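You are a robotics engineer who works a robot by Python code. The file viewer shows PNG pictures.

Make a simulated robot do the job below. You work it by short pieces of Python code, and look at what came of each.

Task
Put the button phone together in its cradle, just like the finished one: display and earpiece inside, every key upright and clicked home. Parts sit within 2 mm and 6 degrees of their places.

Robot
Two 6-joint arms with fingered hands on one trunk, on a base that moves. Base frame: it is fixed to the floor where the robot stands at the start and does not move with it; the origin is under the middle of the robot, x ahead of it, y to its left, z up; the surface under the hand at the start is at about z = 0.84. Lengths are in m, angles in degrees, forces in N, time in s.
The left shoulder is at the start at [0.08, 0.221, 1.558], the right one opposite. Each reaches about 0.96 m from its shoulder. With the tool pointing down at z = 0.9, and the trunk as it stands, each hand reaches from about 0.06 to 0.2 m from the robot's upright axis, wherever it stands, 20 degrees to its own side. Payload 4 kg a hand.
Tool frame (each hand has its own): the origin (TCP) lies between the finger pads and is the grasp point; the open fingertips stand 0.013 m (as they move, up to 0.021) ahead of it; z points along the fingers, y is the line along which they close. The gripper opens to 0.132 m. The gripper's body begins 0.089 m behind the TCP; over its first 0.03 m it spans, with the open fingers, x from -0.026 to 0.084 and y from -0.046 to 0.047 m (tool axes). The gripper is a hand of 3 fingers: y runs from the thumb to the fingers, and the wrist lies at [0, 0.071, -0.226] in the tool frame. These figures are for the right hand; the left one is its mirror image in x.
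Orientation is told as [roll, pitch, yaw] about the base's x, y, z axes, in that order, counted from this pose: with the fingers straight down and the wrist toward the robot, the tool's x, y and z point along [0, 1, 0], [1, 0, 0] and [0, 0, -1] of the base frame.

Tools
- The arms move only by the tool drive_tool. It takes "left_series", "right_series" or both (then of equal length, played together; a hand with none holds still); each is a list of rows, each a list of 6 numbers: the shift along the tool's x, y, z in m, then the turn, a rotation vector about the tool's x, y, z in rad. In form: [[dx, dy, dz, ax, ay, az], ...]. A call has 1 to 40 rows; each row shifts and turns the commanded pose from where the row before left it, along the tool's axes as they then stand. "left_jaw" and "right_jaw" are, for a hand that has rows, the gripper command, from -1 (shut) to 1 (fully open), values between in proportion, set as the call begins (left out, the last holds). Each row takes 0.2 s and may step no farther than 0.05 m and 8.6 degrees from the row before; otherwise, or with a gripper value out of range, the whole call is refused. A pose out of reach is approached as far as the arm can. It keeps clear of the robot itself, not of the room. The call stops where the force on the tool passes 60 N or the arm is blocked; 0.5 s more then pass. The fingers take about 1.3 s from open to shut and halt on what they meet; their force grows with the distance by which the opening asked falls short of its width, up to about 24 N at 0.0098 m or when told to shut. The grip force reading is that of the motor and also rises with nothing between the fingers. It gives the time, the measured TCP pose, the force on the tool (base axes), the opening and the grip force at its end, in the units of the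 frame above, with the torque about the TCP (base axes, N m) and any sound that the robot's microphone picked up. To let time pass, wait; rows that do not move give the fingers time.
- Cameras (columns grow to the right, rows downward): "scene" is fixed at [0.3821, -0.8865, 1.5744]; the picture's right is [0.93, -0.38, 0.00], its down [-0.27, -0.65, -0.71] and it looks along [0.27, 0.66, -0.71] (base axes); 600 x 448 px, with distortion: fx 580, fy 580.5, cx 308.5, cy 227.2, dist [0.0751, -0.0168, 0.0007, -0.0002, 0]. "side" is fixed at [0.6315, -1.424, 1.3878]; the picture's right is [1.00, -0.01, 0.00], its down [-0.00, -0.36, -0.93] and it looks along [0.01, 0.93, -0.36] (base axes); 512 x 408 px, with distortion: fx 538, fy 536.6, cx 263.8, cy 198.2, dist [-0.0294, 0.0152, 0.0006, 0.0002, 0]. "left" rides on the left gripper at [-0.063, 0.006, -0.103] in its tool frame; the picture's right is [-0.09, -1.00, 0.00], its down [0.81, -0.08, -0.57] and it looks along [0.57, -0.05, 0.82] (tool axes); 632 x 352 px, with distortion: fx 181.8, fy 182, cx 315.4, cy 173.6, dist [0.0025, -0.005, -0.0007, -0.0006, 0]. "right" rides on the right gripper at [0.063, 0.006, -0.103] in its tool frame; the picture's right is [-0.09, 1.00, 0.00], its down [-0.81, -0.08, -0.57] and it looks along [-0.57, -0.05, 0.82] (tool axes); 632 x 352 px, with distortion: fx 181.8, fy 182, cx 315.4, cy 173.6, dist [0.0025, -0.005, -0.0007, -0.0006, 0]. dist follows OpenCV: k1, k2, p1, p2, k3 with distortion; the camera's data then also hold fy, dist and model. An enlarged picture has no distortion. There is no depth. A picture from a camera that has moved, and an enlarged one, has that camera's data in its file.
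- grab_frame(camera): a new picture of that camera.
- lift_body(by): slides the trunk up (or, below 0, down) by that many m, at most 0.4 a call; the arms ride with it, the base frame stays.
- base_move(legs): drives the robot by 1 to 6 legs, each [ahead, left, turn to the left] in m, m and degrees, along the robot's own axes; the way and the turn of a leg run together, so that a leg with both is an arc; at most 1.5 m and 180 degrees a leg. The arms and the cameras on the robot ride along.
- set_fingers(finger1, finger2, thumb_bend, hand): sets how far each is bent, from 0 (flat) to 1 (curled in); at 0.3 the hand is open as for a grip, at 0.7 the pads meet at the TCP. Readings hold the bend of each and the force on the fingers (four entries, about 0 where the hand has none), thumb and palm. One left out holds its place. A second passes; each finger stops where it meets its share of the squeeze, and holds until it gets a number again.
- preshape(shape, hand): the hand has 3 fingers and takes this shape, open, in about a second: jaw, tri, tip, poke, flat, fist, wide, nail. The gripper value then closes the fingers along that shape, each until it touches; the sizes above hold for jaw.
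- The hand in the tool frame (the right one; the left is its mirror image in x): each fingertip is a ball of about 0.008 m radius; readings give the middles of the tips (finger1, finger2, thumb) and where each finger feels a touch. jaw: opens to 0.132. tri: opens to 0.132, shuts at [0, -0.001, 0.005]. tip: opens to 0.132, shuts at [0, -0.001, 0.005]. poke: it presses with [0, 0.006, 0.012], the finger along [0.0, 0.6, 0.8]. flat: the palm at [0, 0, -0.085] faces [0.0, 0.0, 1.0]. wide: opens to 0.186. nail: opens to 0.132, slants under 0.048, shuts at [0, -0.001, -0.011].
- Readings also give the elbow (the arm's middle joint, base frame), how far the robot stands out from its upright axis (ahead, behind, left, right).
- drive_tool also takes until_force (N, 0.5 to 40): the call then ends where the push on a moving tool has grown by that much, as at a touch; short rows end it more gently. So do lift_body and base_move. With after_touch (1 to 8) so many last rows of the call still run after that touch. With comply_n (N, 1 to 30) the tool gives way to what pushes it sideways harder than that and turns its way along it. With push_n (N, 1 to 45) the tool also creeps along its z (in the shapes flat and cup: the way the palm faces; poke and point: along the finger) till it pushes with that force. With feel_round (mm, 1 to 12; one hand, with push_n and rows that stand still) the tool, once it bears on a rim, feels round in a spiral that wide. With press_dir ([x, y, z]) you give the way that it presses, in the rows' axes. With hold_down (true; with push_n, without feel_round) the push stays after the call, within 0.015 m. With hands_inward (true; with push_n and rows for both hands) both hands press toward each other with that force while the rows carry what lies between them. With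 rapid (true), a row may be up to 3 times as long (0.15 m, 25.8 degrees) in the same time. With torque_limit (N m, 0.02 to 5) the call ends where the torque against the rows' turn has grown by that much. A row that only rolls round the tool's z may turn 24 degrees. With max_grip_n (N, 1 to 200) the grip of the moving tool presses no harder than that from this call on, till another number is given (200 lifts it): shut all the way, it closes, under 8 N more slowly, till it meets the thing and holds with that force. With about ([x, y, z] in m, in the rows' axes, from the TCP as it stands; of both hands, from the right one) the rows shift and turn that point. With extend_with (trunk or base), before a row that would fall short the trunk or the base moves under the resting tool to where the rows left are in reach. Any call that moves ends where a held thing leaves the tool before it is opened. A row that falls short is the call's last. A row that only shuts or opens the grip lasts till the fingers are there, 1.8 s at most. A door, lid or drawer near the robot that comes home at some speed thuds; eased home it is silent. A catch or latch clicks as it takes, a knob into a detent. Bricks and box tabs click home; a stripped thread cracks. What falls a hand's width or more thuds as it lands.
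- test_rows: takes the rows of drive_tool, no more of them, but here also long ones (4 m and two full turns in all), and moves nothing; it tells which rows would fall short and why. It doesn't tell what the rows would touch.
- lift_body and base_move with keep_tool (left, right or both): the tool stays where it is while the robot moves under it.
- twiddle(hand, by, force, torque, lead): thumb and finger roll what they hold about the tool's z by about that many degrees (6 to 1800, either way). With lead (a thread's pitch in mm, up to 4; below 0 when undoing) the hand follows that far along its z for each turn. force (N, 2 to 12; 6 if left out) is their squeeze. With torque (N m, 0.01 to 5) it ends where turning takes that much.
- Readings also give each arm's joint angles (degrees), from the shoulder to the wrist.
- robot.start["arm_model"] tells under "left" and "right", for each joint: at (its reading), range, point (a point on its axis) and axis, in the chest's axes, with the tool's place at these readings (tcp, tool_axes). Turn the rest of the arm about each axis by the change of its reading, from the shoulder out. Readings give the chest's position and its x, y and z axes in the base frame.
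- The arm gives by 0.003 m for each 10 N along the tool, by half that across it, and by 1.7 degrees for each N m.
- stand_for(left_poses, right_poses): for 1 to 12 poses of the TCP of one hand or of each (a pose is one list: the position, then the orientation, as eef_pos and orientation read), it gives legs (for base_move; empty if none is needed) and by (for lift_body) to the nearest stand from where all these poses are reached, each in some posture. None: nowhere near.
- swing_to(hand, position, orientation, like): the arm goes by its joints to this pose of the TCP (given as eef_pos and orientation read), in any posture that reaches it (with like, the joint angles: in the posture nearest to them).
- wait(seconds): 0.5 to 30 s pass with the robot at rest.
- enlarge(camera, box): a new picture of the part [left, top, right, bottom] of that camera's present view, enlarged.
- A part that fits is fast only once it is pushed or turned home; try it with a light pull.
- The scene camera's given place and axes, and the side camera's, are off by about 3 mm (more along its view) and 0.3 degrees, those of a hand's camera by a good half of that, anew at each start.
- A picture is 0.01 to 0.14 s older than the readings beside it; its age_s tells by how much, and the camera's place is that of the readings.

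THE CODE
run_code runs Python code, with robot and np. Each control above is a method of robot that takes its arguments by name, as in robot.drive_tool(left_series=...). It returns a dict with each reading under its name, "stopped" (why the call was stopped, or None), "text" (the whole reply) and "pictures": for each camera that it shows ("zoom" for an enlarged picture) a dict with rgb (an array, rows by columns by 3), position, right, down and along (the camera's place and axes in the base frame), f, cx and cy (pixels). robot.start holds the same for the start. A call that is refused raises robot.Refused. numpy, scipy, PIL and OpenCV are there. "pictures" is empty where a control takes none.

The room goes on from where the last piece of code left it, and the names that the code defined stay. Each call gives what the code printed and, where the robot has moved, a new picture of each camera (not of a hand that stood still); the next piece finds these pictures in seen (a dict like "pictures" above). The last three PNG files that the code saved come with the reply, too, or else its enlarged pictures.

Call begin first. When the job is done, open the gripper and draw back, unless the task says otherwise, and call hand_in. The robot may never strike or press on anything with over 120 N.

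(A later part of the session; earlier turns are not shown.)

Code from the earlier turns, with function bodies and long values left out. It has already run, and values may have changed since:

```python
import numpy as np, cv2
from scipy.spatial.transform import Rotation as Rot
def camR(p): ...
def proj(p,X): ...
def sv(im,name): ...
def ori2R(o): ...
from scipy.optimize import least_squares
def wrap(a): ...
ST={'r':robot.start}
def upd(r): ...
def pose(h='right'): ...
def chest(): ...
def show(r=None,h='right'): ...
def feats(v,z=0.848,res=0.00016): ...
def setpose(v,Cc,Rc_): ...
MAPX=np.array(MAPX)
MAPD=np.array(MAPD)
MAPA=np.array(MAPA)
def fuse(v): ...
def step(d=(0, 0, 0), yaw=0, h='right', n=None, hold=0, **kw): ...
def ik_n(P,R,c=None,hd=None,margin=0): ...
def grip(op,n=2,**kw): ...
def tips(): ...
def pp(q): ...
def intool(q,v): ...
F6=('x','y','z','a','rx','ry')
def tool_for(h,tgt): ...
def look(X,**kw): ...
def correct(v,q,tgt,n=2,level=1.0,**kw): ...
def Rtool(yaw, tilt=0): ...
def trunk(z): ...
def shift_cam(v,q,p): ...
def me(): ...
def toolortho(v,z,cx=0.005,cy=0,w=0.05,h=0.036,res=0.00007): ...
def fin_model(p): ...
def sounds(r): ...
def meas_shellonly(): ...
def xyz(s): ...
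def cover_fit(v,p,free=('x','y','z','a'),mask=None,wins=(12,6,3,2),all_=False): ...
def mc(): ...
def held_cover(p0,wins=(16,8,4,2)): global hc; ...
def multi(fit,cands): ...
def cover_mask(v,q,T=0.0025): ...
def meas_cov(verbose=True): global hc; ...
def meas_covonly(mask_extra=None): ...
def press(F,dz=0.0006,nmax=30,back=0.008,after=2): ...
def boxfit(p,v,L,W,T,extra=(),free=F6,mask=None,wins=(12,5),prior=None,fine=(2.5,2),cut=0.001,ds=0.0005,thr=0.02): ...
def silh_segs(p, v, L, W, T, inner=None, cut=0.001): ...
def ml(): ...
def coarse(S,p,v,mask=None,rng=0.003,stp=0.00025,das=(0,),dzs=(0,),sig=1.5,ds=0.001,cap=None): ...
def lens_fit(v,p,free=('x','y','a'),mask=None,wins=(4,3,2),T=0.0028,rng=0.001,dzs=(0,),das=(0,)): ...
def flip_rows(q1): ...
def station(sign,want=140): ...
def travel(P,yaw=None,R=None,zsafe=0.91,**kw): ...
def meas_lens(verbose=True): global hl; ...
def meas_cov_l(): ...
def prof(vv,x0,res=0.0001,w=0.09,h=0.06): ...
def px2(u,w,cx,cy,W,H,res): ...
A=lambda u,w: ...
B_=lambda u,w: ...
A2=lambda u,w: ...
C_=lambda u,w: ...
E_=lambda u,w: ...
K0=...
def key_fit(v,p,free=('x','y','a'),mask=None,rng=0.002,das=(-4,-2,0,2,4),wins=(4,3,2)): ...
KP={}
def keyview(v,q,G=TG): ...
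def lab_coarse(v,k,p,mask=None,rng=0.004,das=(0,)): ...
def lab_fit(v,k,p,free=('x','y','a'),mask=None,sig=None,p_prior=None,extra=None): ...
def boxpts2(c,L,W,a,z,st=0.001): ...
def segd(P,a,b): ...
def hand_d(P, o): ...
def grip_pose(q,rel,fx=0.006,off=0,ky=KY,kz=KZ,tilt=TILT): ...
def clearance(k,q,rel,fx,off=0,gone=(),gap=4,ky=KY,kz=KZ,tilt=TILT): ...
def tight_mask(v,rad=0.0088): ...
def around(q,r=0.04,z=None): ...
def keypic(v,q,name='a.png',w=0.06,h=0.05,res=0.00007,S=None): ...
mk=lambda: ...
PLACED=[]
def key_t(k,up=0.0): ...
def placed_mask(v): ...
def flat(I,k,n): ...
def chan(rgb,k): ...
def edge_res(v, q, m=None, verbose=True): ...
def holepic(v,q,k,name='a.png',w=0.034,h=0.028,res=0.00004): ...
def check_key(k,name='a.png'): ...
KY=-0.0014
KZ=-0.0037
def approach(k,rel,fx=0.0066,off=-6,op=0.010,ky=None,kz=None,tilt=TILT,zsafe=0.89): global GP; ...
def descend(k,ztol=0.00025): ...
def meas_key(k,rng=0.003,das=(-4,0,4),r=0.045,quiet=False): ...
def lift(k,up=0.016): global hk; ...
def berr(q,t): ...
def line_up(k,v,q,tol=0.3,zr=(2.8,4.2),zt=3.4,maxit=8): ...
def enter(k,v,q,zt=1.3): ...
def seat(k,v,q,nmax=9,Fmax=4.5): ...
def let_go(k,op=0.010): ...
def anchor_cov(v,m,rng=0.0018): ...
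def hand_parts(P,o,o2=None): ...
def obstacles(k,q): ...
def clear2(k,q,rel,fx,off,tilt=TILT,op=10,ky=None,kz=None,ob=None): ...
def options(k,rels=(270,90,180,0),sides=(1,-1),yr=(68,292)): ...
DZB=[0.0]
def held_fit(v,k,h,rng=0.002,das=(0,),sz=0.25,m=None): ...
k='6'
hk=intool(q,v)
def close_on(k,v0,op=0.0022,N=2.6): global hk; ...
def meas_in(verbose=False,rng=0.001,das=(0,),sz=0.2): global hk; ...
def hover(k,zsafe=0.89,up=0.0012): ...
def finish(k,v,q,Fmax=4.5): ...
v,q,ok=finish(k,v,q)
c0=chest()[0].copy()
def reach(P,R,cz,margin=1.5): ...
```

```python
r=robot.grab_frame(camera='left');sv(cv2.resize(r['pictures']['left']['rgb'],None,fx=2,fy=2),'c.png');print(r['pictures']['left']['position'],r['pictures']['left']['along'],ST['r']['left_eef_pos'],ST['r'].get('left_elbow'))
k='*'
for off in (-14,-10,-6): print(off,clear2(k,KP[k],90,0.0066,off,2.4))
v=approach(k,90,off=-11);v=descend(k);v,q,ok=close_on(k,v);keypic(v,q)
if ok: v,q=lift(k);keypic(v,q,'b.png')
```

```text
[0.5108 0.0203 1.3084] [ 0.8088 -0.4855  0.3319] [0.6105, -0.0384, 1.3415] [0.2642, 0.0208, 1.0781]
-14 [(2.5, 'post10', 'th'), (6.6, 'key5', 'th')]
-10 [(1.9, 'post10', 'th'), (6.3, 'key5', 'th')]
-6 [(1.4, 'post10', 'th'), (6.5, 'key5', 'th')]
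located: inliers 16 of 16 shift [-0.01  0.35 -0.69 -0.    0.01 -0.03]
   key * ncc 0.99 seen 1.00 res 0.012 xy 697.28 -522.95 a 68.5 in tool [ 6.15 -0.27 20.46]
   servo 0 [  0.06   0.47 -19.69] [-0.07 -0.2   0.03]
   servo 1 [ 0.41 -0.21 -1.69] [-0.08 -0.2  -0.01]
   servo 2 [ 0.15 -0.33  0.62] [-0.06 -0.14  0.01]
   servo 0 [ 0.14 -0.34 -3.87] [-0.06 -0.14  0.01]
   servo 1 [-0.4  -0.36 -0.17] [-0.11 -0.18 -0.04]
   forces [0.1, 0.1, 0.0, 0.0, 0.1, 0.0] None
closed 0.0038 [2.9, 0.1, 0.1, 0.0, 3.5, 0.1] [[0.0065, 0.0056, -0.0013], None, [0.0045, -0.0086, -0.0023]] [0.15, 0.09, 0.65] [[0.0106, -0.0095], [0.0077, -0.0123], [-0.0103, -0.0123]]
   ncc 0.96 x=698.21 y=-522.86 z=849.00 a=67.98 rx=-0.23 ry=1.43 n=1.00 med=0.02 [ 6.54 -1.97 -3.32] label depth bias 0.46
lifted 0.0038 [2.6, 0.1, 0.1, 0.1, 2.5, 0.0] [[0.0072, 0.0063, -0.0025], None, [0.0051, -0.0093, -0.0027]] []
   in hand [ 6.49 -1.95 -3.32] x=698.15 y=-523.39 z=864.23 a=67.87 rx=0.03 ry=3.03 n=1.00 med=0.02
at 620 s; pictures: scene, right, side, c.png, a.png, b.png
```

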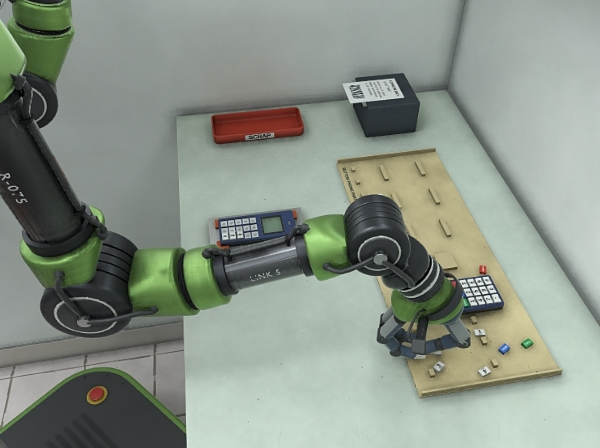

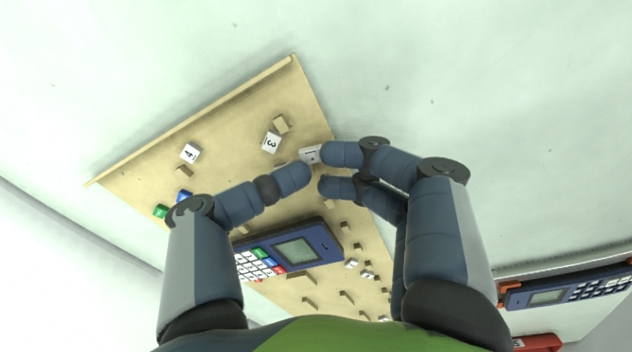

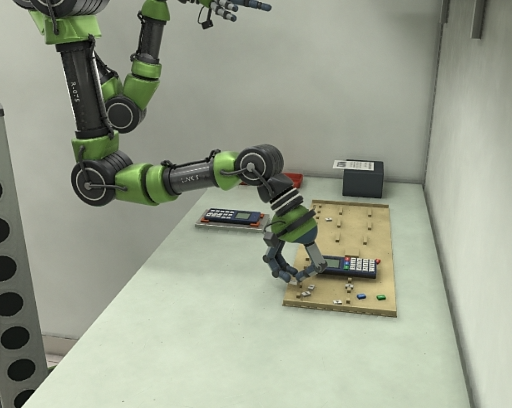

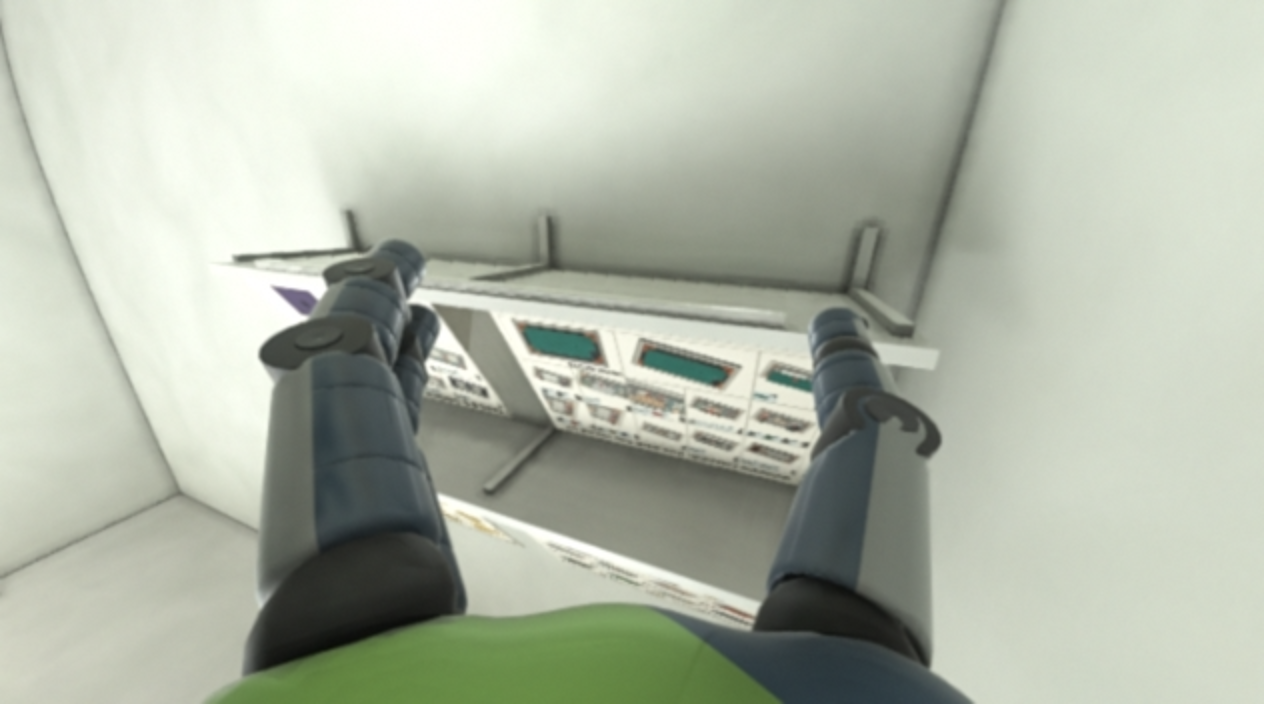

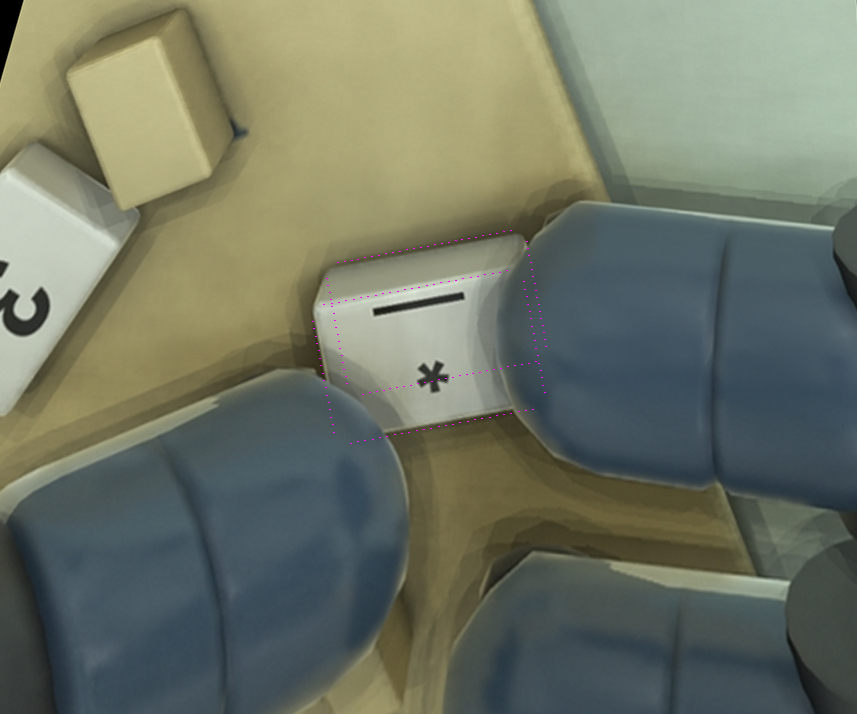

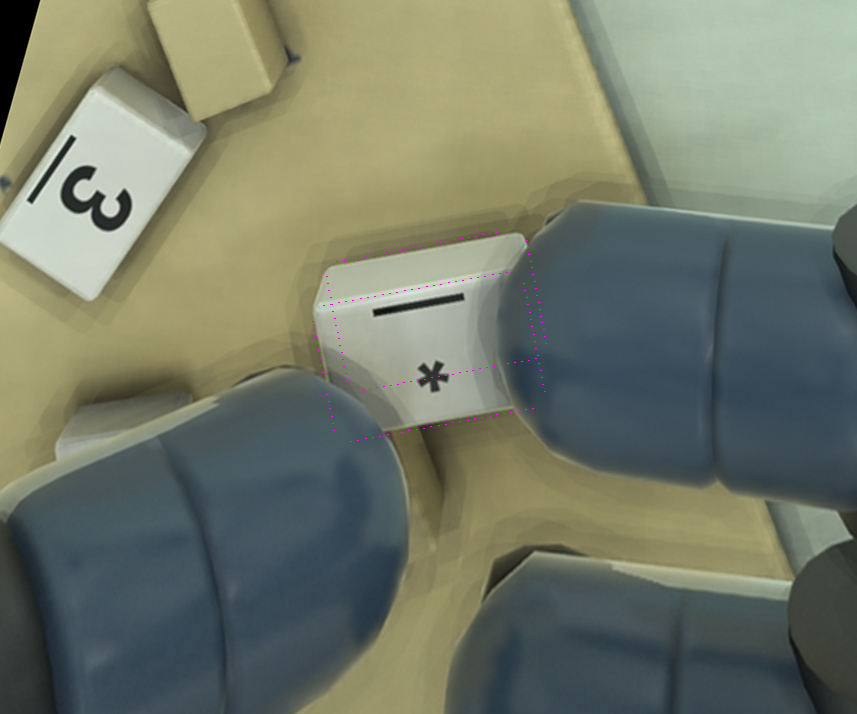

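```python
p,Rt=pose();travel([0.60,-0.36,0.90],R=Rtool(125,2.4),zsafe=0.90)
trunk(1.60);show(ST['r'])
v,q=hover(k);print(berr(q,key_t(k)),ST['r']['right_finger forces'],ST['r']['right_opening'],ST['r']['right_orientation'],ST['r']['right_joint angles']);holepic(v,q,k);keypic(v,q,'b.png',w=0.09,h=0.12,res=0.00013,S=v['S'])
```

```text
t 626.6 stop None pos [0.6008, -0.3599, 0.9019] ori [0.0, 2.1, 125.0] F [0.8, -0.6, 0.8] open 0.0038 grip 2.2 ff [2.5, 0.0, 0.1, 0.0, 2.5, 0.0]
   >> right_touch: [[0.0072, 0.0061, -0.0023], -, [0.0051, -0.0088, -0.0019]]
   >> right hand out of reach, approached as far as the arm can: row 1
chest [ 0.1073 -0.2031  1.5862]
t 626.6 stop None pos [0.6008, -0.3599, 0.9019] ori [0.0, 2.1, 125.0] F [0.8, -0.6, 0.8] open 0.0038 grip 2.2 ff [2.5, 0.0, 0.1, 0.0, 2.5, 0.0]
   >> right_touch: [[0.0072, 0.0061, -0.0023], -, [0.0051, -0.0088, -0.0019]]
   >> right hand out of reach, approached as far as the arm can: row 1
Traceback (most recent call last):
  File "code149", line 3, in <module>
    v,q=hover(k);print(berr(q,key_t(k)),ST['r']['right_finger forces'],ST['r']['right_opening'],ST['r']['right_orientation'],ST['r']['right_joint angles']);holepic(v,q,k);keypic(v,q,'b.png',w=0.09,h=0.12,res=0.00013,S=v['S'])
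        ~~~~~^^^
  File "code144", line 25, in hover
    t=key_t(k);P,R=tool_for(hk,key_t(k,0.0025+0.011));travel(P,R=R,zsafe=zsafe);upd(robot.wait(seconds=0.6))
                                                      ~~~~~~^^^^^^^^^^^^^^^^^^^
  File "code105", line 25, in travel
    if s is None: raise RuntimeError('goal out of reach')
                  ^^^^^^^^^^^^^^^^^^^^^^^^^^^^^^^^^^^^^^^
RuntimeError: goal out of reach
at 627 s; pictures: scene, right, left, side
```

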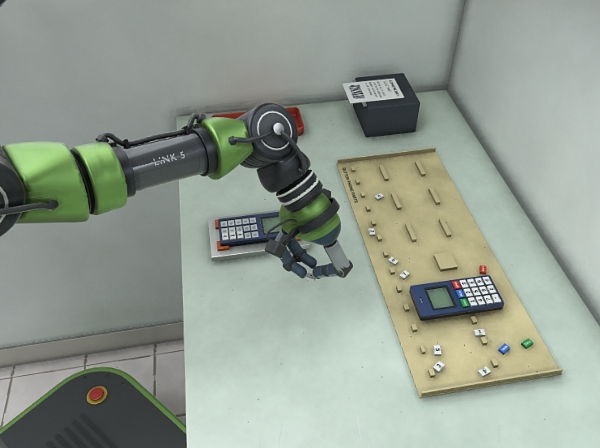

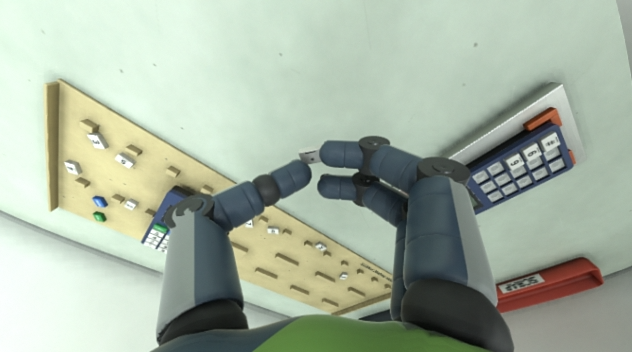

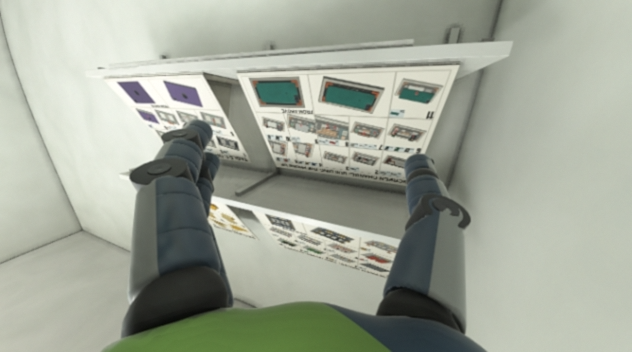

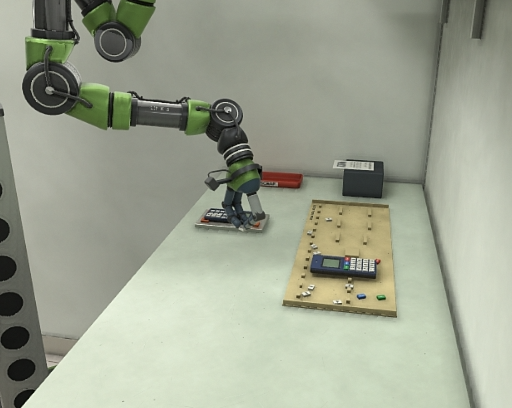

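```python
print(ST['r']['text'][:900]);print(ST['r']['right_joint angles'])
print([ (j['range']) for j in robot.start['arm_model']['right']['joints']] if 'joints' in robot.start['arm_model']['right'] else robot.start['arm_model']['right'])
for up in (0,0.0135,0.03):
    P,R=tool_for(hk,key_t(k,up));print(P.round(4),Rot.from_matrix(R@ori2R([0,0,0]).T).as_euler('xyz',degrees=True).round(1))
    for cz in (1.586,1.6,1.62):
        s=reach(P,R,cz,-6);print('  ',cz,None if s is None else np.round(s[0],1))
```

```text
time: 626.6
left_eef_pos: [0.6114, -0.0387, 1.529]
left_orientation: [74.3, 3.4, -123.0]
left_force: [-0.4, 0.3, 0.0]
left_torque: [0.02, -0.01, -0.05]
left_opening: 0.1317
left_finger_force: 0.1
left_shape: jaw
left_bend: [0.3, 0.3, 0.3]
left_finger forces: [0.0, 0.0, 0.0, 0.1, 0.0, 0.1]
left_fingertips: [[-0.0118, 0.074, 0.0051], [0.0112, 0.074, 0.0053], [0.0, -0.0749, 0.0041]]
left_joint angles: [-30.2, 25.2, 0.0, 140.6, -10.5, -85.7, -100.2]
left_elbow: [0.2658, 0.0224, 1.2644]
right_eef_pos: [0.6008, -0.3599, 0.9019]
right_orientation: [0.0, 2.1, 125.0]
right_force: [0.8, -0.6, 0.8]
right_torque: [-0.03, 0.03, 0.0]
right_opening: 0.0038
right_finger_force: 2.2
right_shape: nail
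right_bend: [0.73, 0.75, 0.56]
right_finger forces: [2.5, 0.0, 0.1, 0.0, 2.5, 0.0]
right_fingertips: [[0.0115, 0.0106, -0.0095], [-0.013, 0.0077, -0.0123], [-0.0006, -0.0103, -0.0123]]
right_touch: [[0.0072, 
[14.7, -13.5, 0.0, 94.9, -42.0, -69.1, -100.4]
{'at': [0.0, 38.74, 0.0, 37.35, -0.01, -115.95, 0.0], 'range': [[-107.0, 107.0], [-66.0, 124.0], [0.0, 0.0], [2.0, 147.0], [-164.0, 164.0], [-115.0, 115.0], [-172.0, 172.0]], 'point': [[0.074, -0.2199, 0.1041], [0.0744, -0.2199, 0.0005], [0.1451, -0.22, -0.0869], [0.3396, -0.2201, -0.2672], [0.4369, -0.2201, -0.33], [0.6629, -0.2202, -0.3851], [0.6182, -0.2202, -0.439]], 'axis': [[0.0036, -0.0006, -1.0], [-0.0001, -1.0, 0.0006], [0.0, 0.0, 0.0], [-0.0001, -1.0, 0.0006], [0.9716, -0.0002, -0.2368], [0.0, -1.0, 0.0007], [-0.6381, -0.0005, -0.7699]], 'slides': [False, False, False, False, False, False, False], 'tcp': [0.5936, -0.2203, -0.6111], 'tool_axes': [[0.0, 1.0, -0.0007], [1.0, 0.0, 0.0061], [0.0061, -0.0007, -1.0]]}
[ 0.5221 -0.166   0.8632] [-3.   1.6 67.7]
   1.586 [ -17.6    3.1    0.    71.2  -17.9 -112.3  -22.1]
   1.6 [ -17.6    4.1    0.    67.4  -17.6 -109.7  -21.2]
   1.62 [ -17.6    5.8    0.    61.6  -17.2 -105.8  -19.9]
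[ 0.5221 -0.166   0.8767] [-3.   1.6 67.7]
   1.586 [ -17.6    2.3    0.    74.6  -18.2 -114.7  -23. ]
   1.6 [ -17.6    3.1    0.    71.1  -17.9 -112.2  -22.1]
   1.62 [ -17.6    4.6    0.    65.6  -17.4 -108.4  -20.8]
[ 0.5221 -0.166   0.8932] [-3.   1.6 67.7]
   1.586 [ -17.6    1.4    0.    78.4  -18.7 -117.6  -24. ]
   1.6 [ -17.6    2.1    0.    75.2  -18.3 -115.2  -23.1]
   1.62 [ -17.6    3.4    0.    70.1  -17.8 -111.6  -21.9]
at 627 s; pictures: none, as the robot has not moved
```

```python
try:
    r=upd(robot.lift_body(by=0.03));show(r);print(chest(),[l for l in r['text'].split('\n') if ':' not in l[:28] or 'trunk' in l])
except robot.Refused as e: print('refused',e)
```

```text
t 627.1 stop None pos [0.6008, -0.3599, 0.9021] ori [0.0, 2.1, 125.1] F [0.2, -0.1, 0.3] open 0.0038 grip 2.1 ff [2.5, 0.0, 0.0, 0.0, 2.5, 0.0]
   >> right_touch: [[0.0071, 0.0064, -0.0019], -, [0.0046, -0.0094, -0.0021]]
   >> right hand out of reach, approached as far as the arm can: row 1
(array([ 0.1073, -0.2031,  1.5862]), 28.1) ['right hand out of reach, approached as far as the arm can: row 1', 'trunk travel left (down, up): [-0.84, 0.0]']
at 627 s; pictures: scene, side
```

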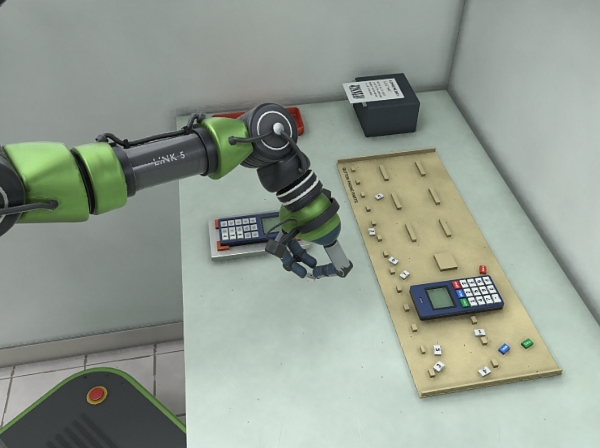

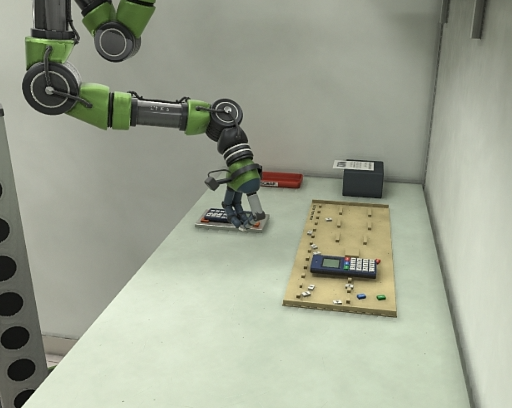

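```python
cz=chest()[0][2]
for roll in (-3,0,3):
    for pit in (0,2.4,5):
        out=[]
        for up in (0,0.0135,0.03):
            P,R=tool_for(hk,key_t(k,up));s=reach(P,ori2R([roll,pit,67.7]),cz,-8);out.append(None if s is None else round(s[0][5],1))
        print(roll,pit,out)
def yr(P,cz):
    ok=[y for y in range(0,360,6) if reach(np.array(P),Rtool(y,2.4),cz,3) is not None];runs=[]
    for y in ok:
        if runs and y-runs[-1][1]==6: runs[-1][1]=y
        else: runs.append([y,y])
    return runs
for P in ([0.66,-0.34,0.87],[0.79,-0.35,0.87],[0.76,-0.53,0.87],[0.515,-0.2,0.88]):
    for c_ in (1.40,1.5,1.586): print(P,c_,yr(P,c_))
```

```text
-3 0 [np.float64(-111.2), np.float64(-113.6), np.float64(-116.4)]
-3 2.4 [np.float64(-112.7), np.float64(-115.2), np.float64(-118.0)]
-3 5 [np.float64(-114.2), np.float64(-116.7), np.float64(-119.6)]
0 0 [np.float64(-111.6), np.float64(-114.0), np.float64(-116.9)]
0 2.4 [np.float64(-113.1), np.float64(-115.5), np.float64(-118.4)]
0 5 [np.float64(-114.5), np.float64(-117.0), np.float64(-120.0)]
3 0 [np.float64(-112.0), np.float64(-114.4), np.float64(-117.3)]
3 2.4 [np.float64(-113.4), np.float64(-115.9), np.float64(-118.9)]
3 5 [np.float64(-114.8), np.float64(-117.4), np.float64(-120.4)]
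[0.66, -0.34, 0.87] 1.4 [[96, 174], [192, 270]]
[0.66, -0.34, 0.87] 1.5 [[72, 174], [192, 294]]
[0.66, -0.34, 0.87] 1.586 [[24, 174], [192, 342]]
[0.79, -0.35, 0.87] 1.4 [[78, 168], [192, 282]]
[0.79, -0.35, 0.87] 1.5 [[0, 174], [192, 354]]
[0.79, -0.35, 0.87] 1.586 [[90, 174], [192, 270]]
[0.76, -0.53, 0.87] 1.4 [[60, 150], [174, 264]]
[0.76, -0.53, 0.87] 1.5 [[0, 150], [168, 354]]
[0.76, -0.53, 0.87] 1.586 [[72, 150], [168, 252]]
[0.515, -0.2, 0.88] 1.4 [[132, 204], [222, 300]]
[0.515, -0.2, 0.88] 1.5 [[108, 204], [222, 318]]
[0.515, -0.2, 0.88] 1.586 [[84, 204], [222, 342]]
at 627 s; pictures: none, as the robot has not moved
```

```python
trunk(1.50)
def meas_held(sz=0.3):
    global hk
    p,Rt=pose();v=look(around(dict(zip('xyz',p+Rt@hk[0])),0.025));q=held_fit(v,k,hk,0.002,(-3,0,3),sz=sz)
    if q['ncc']<0.7: keypic(v,q);raise RuntimeError('key not seen in the hand')
    hk=intool(q,v);return v,q
def set_down(k,xy,a,zs,zsafe=0.89):
    tg=dict(x=xy[0],y=xy[1],z=zs+0.0055+0.012,a=a,rx=0,ry=0);P,R=tool_for(hk,tg);travel(P,R=R,zsafe=zsafe)
    v,q=meas_held();correct(v,q,dict(tg,z=zs+0.0055+0.002),n=3)
    for i in range(12):
        r=step([0,0,-0.0005],n=1,hold=2);f=r['right_mean force'];v,q=meas_held(0.1);print('  z %.2f tilt %.1f %.1f'%(q['z']*1000,q['rx'],q['ry']),f,r['right_finger forces'])
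        if f[2]>1.0: break
    r=grip(0.010,n=3);print(sounds(r));v,q=meas_held(0.3);KP[k]=dict(q,rx=0,ry=0);print('set down',pp(q))
    step([0,0,0.02],n=3);return v,q
v,q=set_down(k,(0.665,-0.34),8,0.8405);keypic(v,q)
```

```text
chest [ 0.1057 -0.2033  1.504 ]
  z 848.19 tilt 0.0 -0.1 [0.24, -0.28, -0.2] [2.4, 0.0, 0.0, 0.0, 2.5, 0.0]
  z 848.25 tilt -0.1 -0.1 [-0.29, -0.23, -0.46] [2.5, 0.0, 0.0, 0.1, 2.5, 0.1]
  z 846.72 tilt -0.2 -0.1 [-0.1, 0.06, 0.0] [2.5, 0.1, 0.1, 0.1, 2.5, 0.0]
  z 846.72 tilt -0.2 -0.1 [-0.33, 0.2, 0.37] [2.5, 0.0, 0.1, 0.1, 2.5, 0.0]
  z 845.26 tilt -0.1 -0.2 [-0.29, -0.06, 0.32] [2.5, 0.0, 0.1, 0.0, 2.6, 0.1]
  z 845.32 tilt -0.1 -0.2 [0.33, 0.05, 0.02] [2.6, 0.1, 0.0, 0.0, 2.6, 0.1]
  z 843.94 tilt -0.2 -0.3 [0.12, 0.0, 0.22] [2.5, 0.1, 0.1, 0.1, 2.8, 0.1]
  z 843.87 tilt -0.1 -0.4 [-0.49, -0.6, 1.8] [2.8, 0.0, 0.0, 0.0, 3.6, 0.0]
[]
Traceback (most recent call last):
  File "code153", line 15, in <module>
    v,q=set_down(k,(0.665,-0.34),8,0.8405);keypic(v,q)
        ~~~~~~~~^^^^^^^^^^^^^^^^^^^^^^^^^^
  File "code153", line 13, in set_down
    r=grip(0.010,n=3);print(sounds(r));v,q=meas_held(0.3);KP[k]=dict(q,rx=0,ry=0);print('set down',pp(q))
                                           ~~~~~~~~~^^^^^
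  File "code153", line 5, in meas_held
    if q['ncc']<0.7: keypic(v,q);raise RuntimeError('key not seen in the hand')
                                 ^^^^^^^^^^^^^^^^^^^^^^^^^^^^^^^^^^^^^^^^^^^^^^
RuntimeError: key not seen in the hand
at 640 s; pictures: scene, right, left, side, a.png
```

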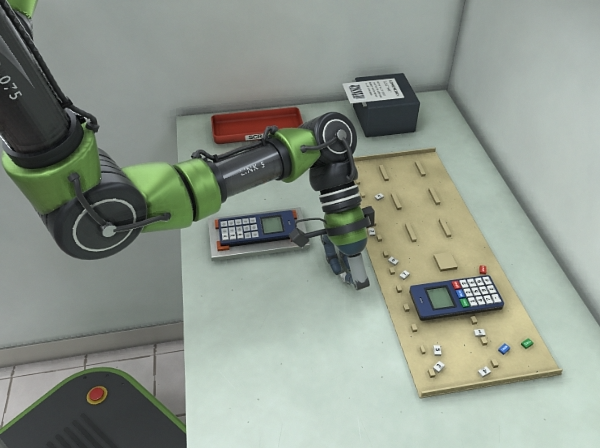

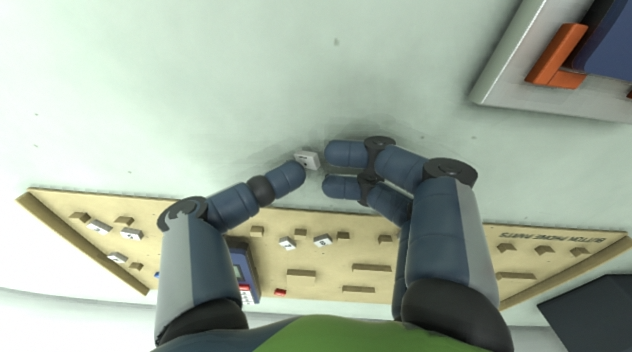

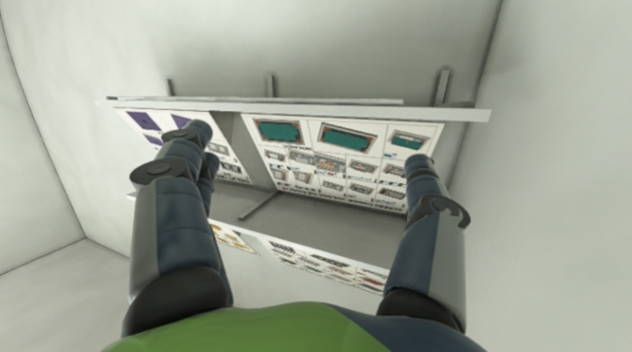

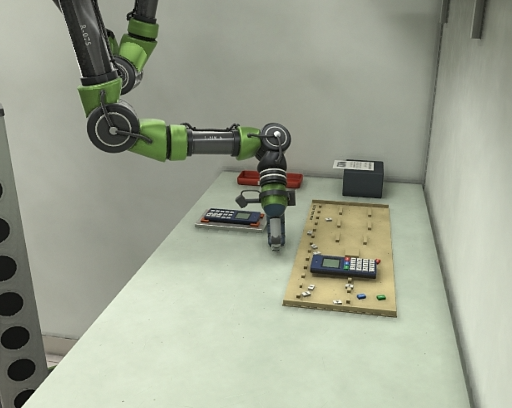

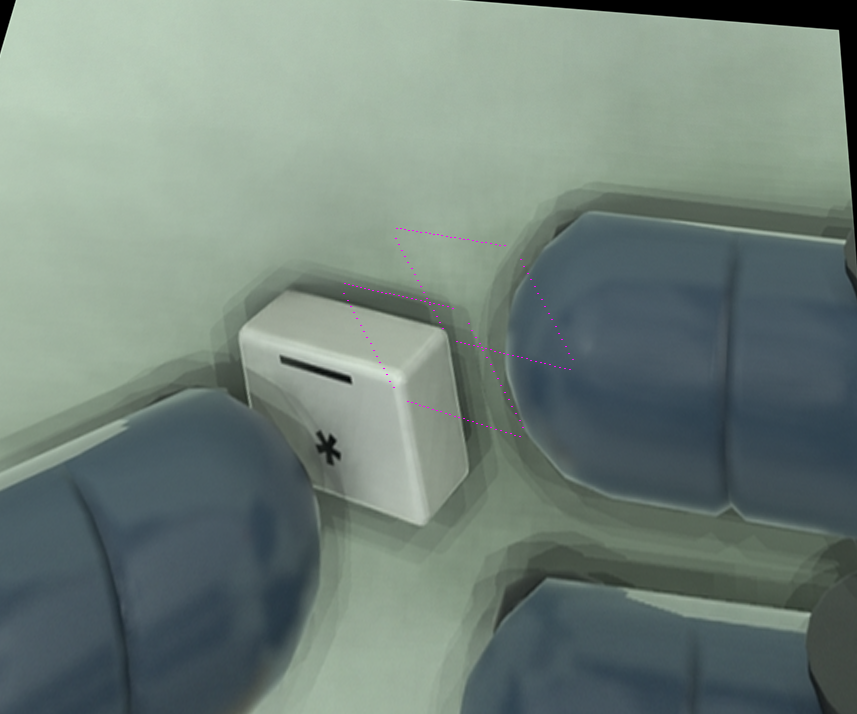

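```python
r=upd(robot.wait(seconds=0.5));show(r);print(tips())
p,Rt=pose();ims=[]
for i in range(4):
    r=step([0,0,0.001],n=3,hold=1);print(r['right_eef_pos'],r['right_finger forces'],r.get('right_touch'),sounds(r))
    v=look(around(dict(zip('xyz',p+Rt@hk[0])),0.025));ims.append(toolortho(v,-0.002,0.005,-0.003,0.04,0.03,0.00008))
sv(np.vstack([np.hstack(ims[:2]),np.hstack(ims[2:])]),'a.png')
```

```text
t 640.5 stop None pos [0.6723, -0.3381, 0.8407] ori [-3.5, 2.2, 88.6] F [0.2, 0.3, 0.3] open 0.0098 grip 0.0 ff [0.0, 0.0, 0.1, 0.0, 0.1, 0.0]
   >> left_mean force: [-0.05, 0.12, 0.13]
   >> right_mean force: [0.03, 0.15, 0.17]
[[ 0.0124  0.0142 -0.0106]
 [-0.0123  0.0104 -0.0114]
 [ 0.0005 -0.015  -0.012 ]]
[0.6723, -0.3378, 0.842] [0.1, 0.0, 0.0, 0.1, 0.0, 0.0] None []
[0.6723, -0.338, 0.8421] [0.0, 0.1, 0.0, 0.1, 0.0, 0.0] None []
[0.6712, -0.338, 0.8435] [0.0, 0.0, 0.0, 0.0, 0.1, 0.1] None []
[0.6716, -0.3382, 0.8441] [0.0, 0.0, 0.1, 0.0, 0.0, 0.0] None []
at 644 s; pictures: scene, right, side, a.png
```

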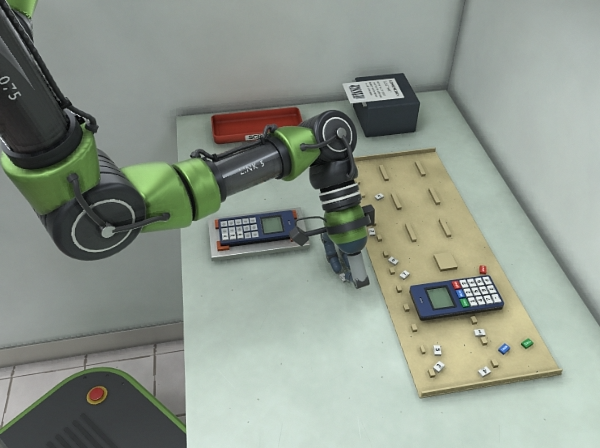

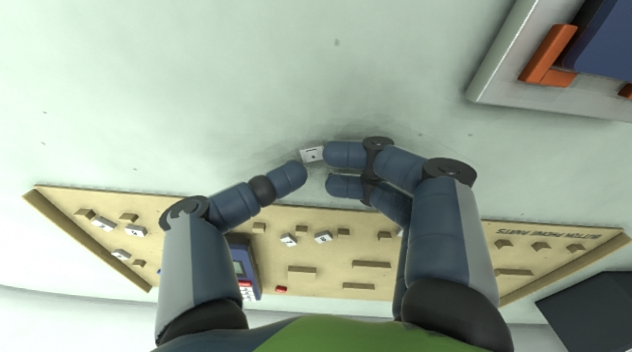

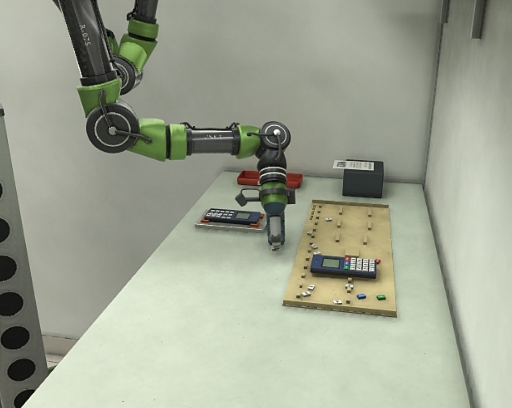

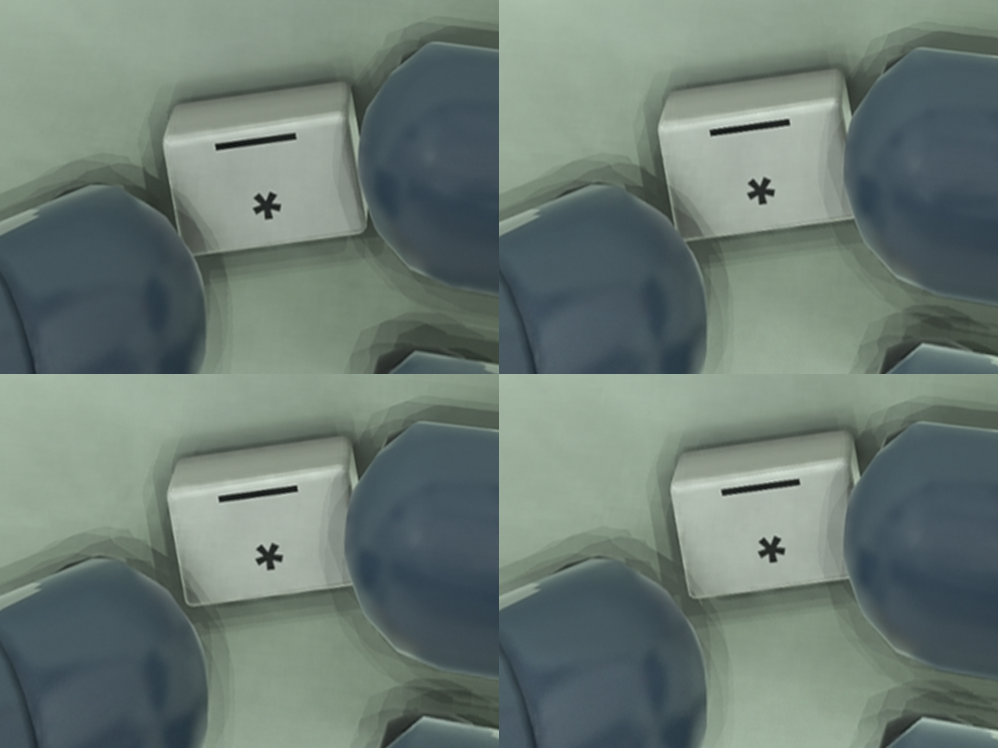

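```python
r=grip(0.016,n=3);r=step([0,0,0.015],n=5,hold=1);print(sounds(r))
g0=dict(x=0.665,y=-0.34,z=0.8442,a=8,rx=0,ry=0)
v=look(around(g0,0.03));m=tight_mask(v);q,s=lab_coarse(v,k,g0,m,0.008,range(-20,21,4));q6=lab_fit(v,k,q,F6,mask=m);q4=lab_fit(v,k,q,('x','y','z','a'),mask=m);print(s,pp(q6),'\n',pp(q4),DZB)
keypic(v,q4)
```

```text
[]
0.9817099504296255 x=664.84 y=-339.81 z=845.02 a=7.84 rx=-0.39 ry=-0.20 n=1.00 med=0.01 
 x=664.73 y=-339.79 z=845.21 a=7.97 rx=0.00 ry=0.00 n=1.00 med=0.01 [0.0002759580514932747]
at 647 s; pictures: scene, right, side, a.png
```

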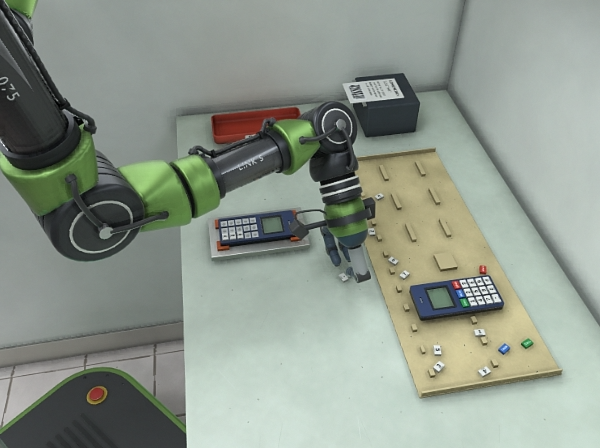

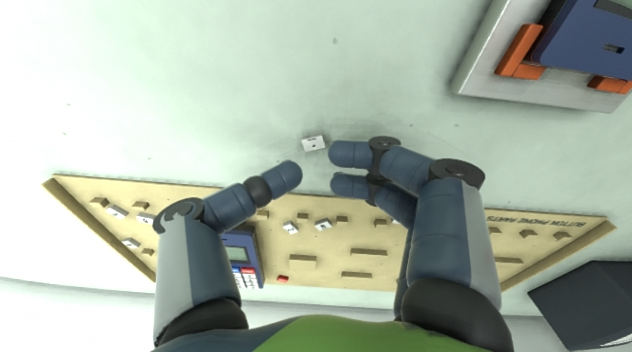

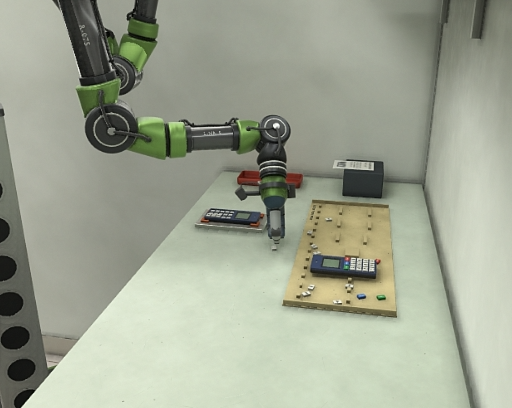

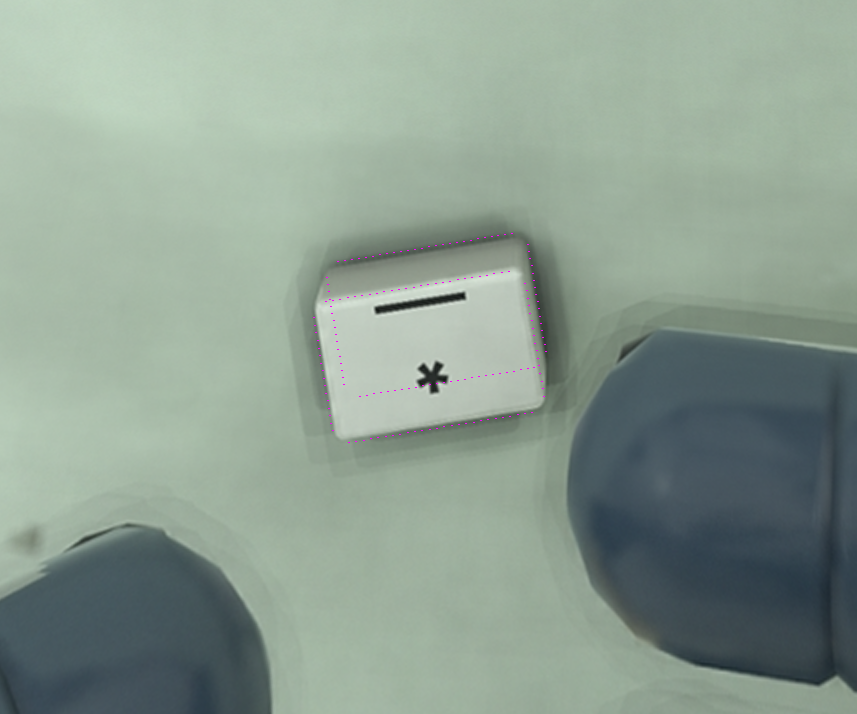

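```python
KP['*']=dict(q4,z=0.8446,rx=0,ry=0);KORIG={j:np.array([K0[j][0][0],K0[j][0][1]]) for j in K0};MOVED={'9','#','6','*'}
LB={}
def locate2(v,skip=()):
    fuse(v);X,u,d,an=feats(v);use=np.ones(len(MAPX),bool)
    for j in set(skip)|MOVED: use&=np.linalg.norm(MAPX[:,:2]-KORIG[j],axis=1)>0.012
    if len(u)<3: return 0
    MX,MD,MA=MAPX[use],MAPD[use],MAPA[use];pu=proj(v,MX)
    dd=np.sqrt(np.maximum((d**2).sum(1)[:,None]+(MD**2).sum(1)[None]-2*d@MD.T,0))
    dd[(np.linalg.norm(u[:,None]-pu[None],axis=2)>25)|(np.abs(wrap(an[:,None]-MA[None]))>20)]=1e4
    j=dd.argmin(1);ok=dd[np.arange(len(j)),j]<190;Xm=MX[j[ok]];um=u[ok]
    if len(Xm)<4: return 0
    C0_,R0c=v['position'].copy(),camR(v).T
    def f(x):
        setpose(v,C0_+x[:3]*1e-3,R0c@Rot.from_rotvec(np.radians(x[3:])).as_matrix())
        return np.r_[(proj(v,Xm)-um).ravel(),x[:3]/0.45*0.3,x[3:]/0.04*0.3]
    x=np.zeros(6)
    for fs in (4,1.5,0.4): x=least_squares(f,x,loss='cauchy',f_scale=fs).x
    r=np.linalg.norm(f(x)[:-6].reshape(-1,2),axis=1);inl=r<1
    if inl.sum()<4 or np.abs(x[:3]).max()>2.2: fuse(v);return 0
    return inl.sum() if Xm[inl,:2].std(0).max()>0.008 else 1
def meas_key(k,rng=0.003,das=(-4,0,4),r=0.045,quiet=False):
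    v=look(around(KP[k],r));n=locate2(v);m=tight_mask(v)
    q,s=lab_coarse(v,k,KP[k],m,rng,das);q=lab_fit(v,k,q,mask=m);q4=lab_fit(v,k,q,('x','y','z','a'),mask=m)
    bad=s<0.8 or q['med']>0.15;dz=q4['z']-LB.get(k,0.0002)-q['z'];w=0.15 if n>=25 else 0.45 if n>=6 else 0.75
    if not bad:
        c=v['position'];los=(xyz(q)-c)/(q['z']-c[2]);setpose(v,c-los*w*np.clip(dz,-0.002,0.002),camR(v).T)
        if quiet and n<6: shift_cam(v,q,dict(KP[k],a=q['a']));q=dict(KP[k],a=q['a'],n=q['n'],med=q['med'])
    h=intool(q,v)
    if bad or not quiet: print('   key',k,'ncc %.2f seen %.2f res %.3f'%(s,q['n'],q['med']),'xy',round(q['x']*1000,2),round(q['y']*1000,2),'a',round(q['a'],1),'in tool',(h[0]*1000).round(2),'map',n,'label dz %.2f'%(dz*1000))
    else: print('   [map %d dz %.2f]'%(n,dz*1000),end='')
    if bad: v['bad']=True
    else: KP[k]=q
    v['q']=q;v['m']=m;return v
def pick(k,rel=270,**kw):
    v=approach(k,rel,**kw);v=descend(k);v,q,ok=close_on(k,v);MOVED.add(k)
    if not ok: keypic(v,q);raise RuntimeError('grip doubtful')
    v,q=lift(k);keypic(v,q,'a.png',res=0.0001)
    if q['ncc']<0.8: raise RuntimeError('key not in the hand')
    return v,q
LB['*']=0.0003
v,q=pick('*',off=-8)
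v,q=hover(k);print(berr(q,key_t(k)),ST['r']['right_finger forces'],ST['r']['right_opening'],ST['r']['right_orientation'],ST['r']['right_joint angles']);holepic(v,q,k,'b.png')
```

```text
key * ncc 0.99 seen 1.00 res 0.015 xy 664.67 -339.41 a 7.9 in tool [ 7.99 -0.22 20.5 ] map 0 label dz -0.11
   [map 0 dz -0.19]   servo 0 [  1.3   -0.03 -19.8 ] [-0.44 -0.21  0.2 ]
   [map 0 dz -0.01]   servo 1 [ 0.14  0.43 -0.63] [0.2  0.11 0.14]
   [map 0 dz 0.01]   servo 0 [ 0.15  0.43 -5.11] [0.2  0.11 0.14]
   [map 0 dz 0.08]   servo 1 [-0.    0.33  0.48] [0.18 0.05 0.09]
   [map 0 dz 0.39]   servo 2 [ 0.15 -0.9  -0.7 ] [0.23 0.13 0.16]
   [map 0 dz 0.88]   servo 3 [-0.62  0.21  0.27] [-0.21  0.08 -0.23]
   [map 0 dz 0.32]   servo 4 [0.33 0.4  0.36] [-0.19  0.13 -0.21]
   [map 0 dz -0.26]   servo 5 [ 0.49 -0.11  0.38] [ 0.32 -0.19  0.21]
   [map 0 dz 0.56]   servo 6 [ 0.19 -0.09 -0.98] [-0.19 -0.08 -0.02]
   forces [0.0, 0.0, 0.0, 0.1, 0.0, 0.1] None
closed 0.0023 [3.4, 0.1, 0.1, 0.0, 4.3, 0.0] [[0.0071, 0.0069, -0.0027], None, [0.0041, -0.0094, -0.001]] [-0.25, -0.07, 1.28] [[0.0111, -0.0097], [0.0071, -0.0121], [-0.0118, -0.0112]]
   ncc 0.89 x=664.62 y=-339.17 z=844.60 a=7.06 rx=1.15 ry=0.23 n=1.00 med=0.06 [ 6.73 -1.5  -2.52] label depth bias 1.50
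lifted 0.0023 [3.1, 0.0, 0.1, 0.0, 3.2, 0.0] [[0.0069, 0.0057, -0.0029], None, [0.005, -0.0088, -0.0012]] []
   in hand [ 6.81 -1.44 -2.6 ] x=665.16 y=-339.40 z=859.49 a=7.02 rx=1.65 ry=-0.99 n=1.00 med=0.05
   held [ 7.22 -1.44 -3.16] zl 0.14 ncc 0.85 res 0.066 cover 544 0.13
   err along 0.39 across 1.59 above 13.29  turn -0.30 tilt -0.71 -0.85
   held [ 7.29 -1.41 -3.32] zl 0.24   err along 0.89 across 0.09 above 7.90  turn 0.56 tilt -1.22 -0.26
   held [ 7.43 -1.42 -3.47] zl 0.22   err along -0.25 across 0.07 above 3.64  turn -0.23 tilt 0.05 -0.71
[-0.18503481  0.07934367  3.64305568] [3.1, 0.0, 0.1, 0.0, 3.1, 0.0] 0.0023 [-1.5, 1.6, -109.1] [-2.6, -21.2, 0.0, 109.3, 31.2, -58.8, 130.9]
at 680 s; pictures: scene, right, side, a.png, b.png
```

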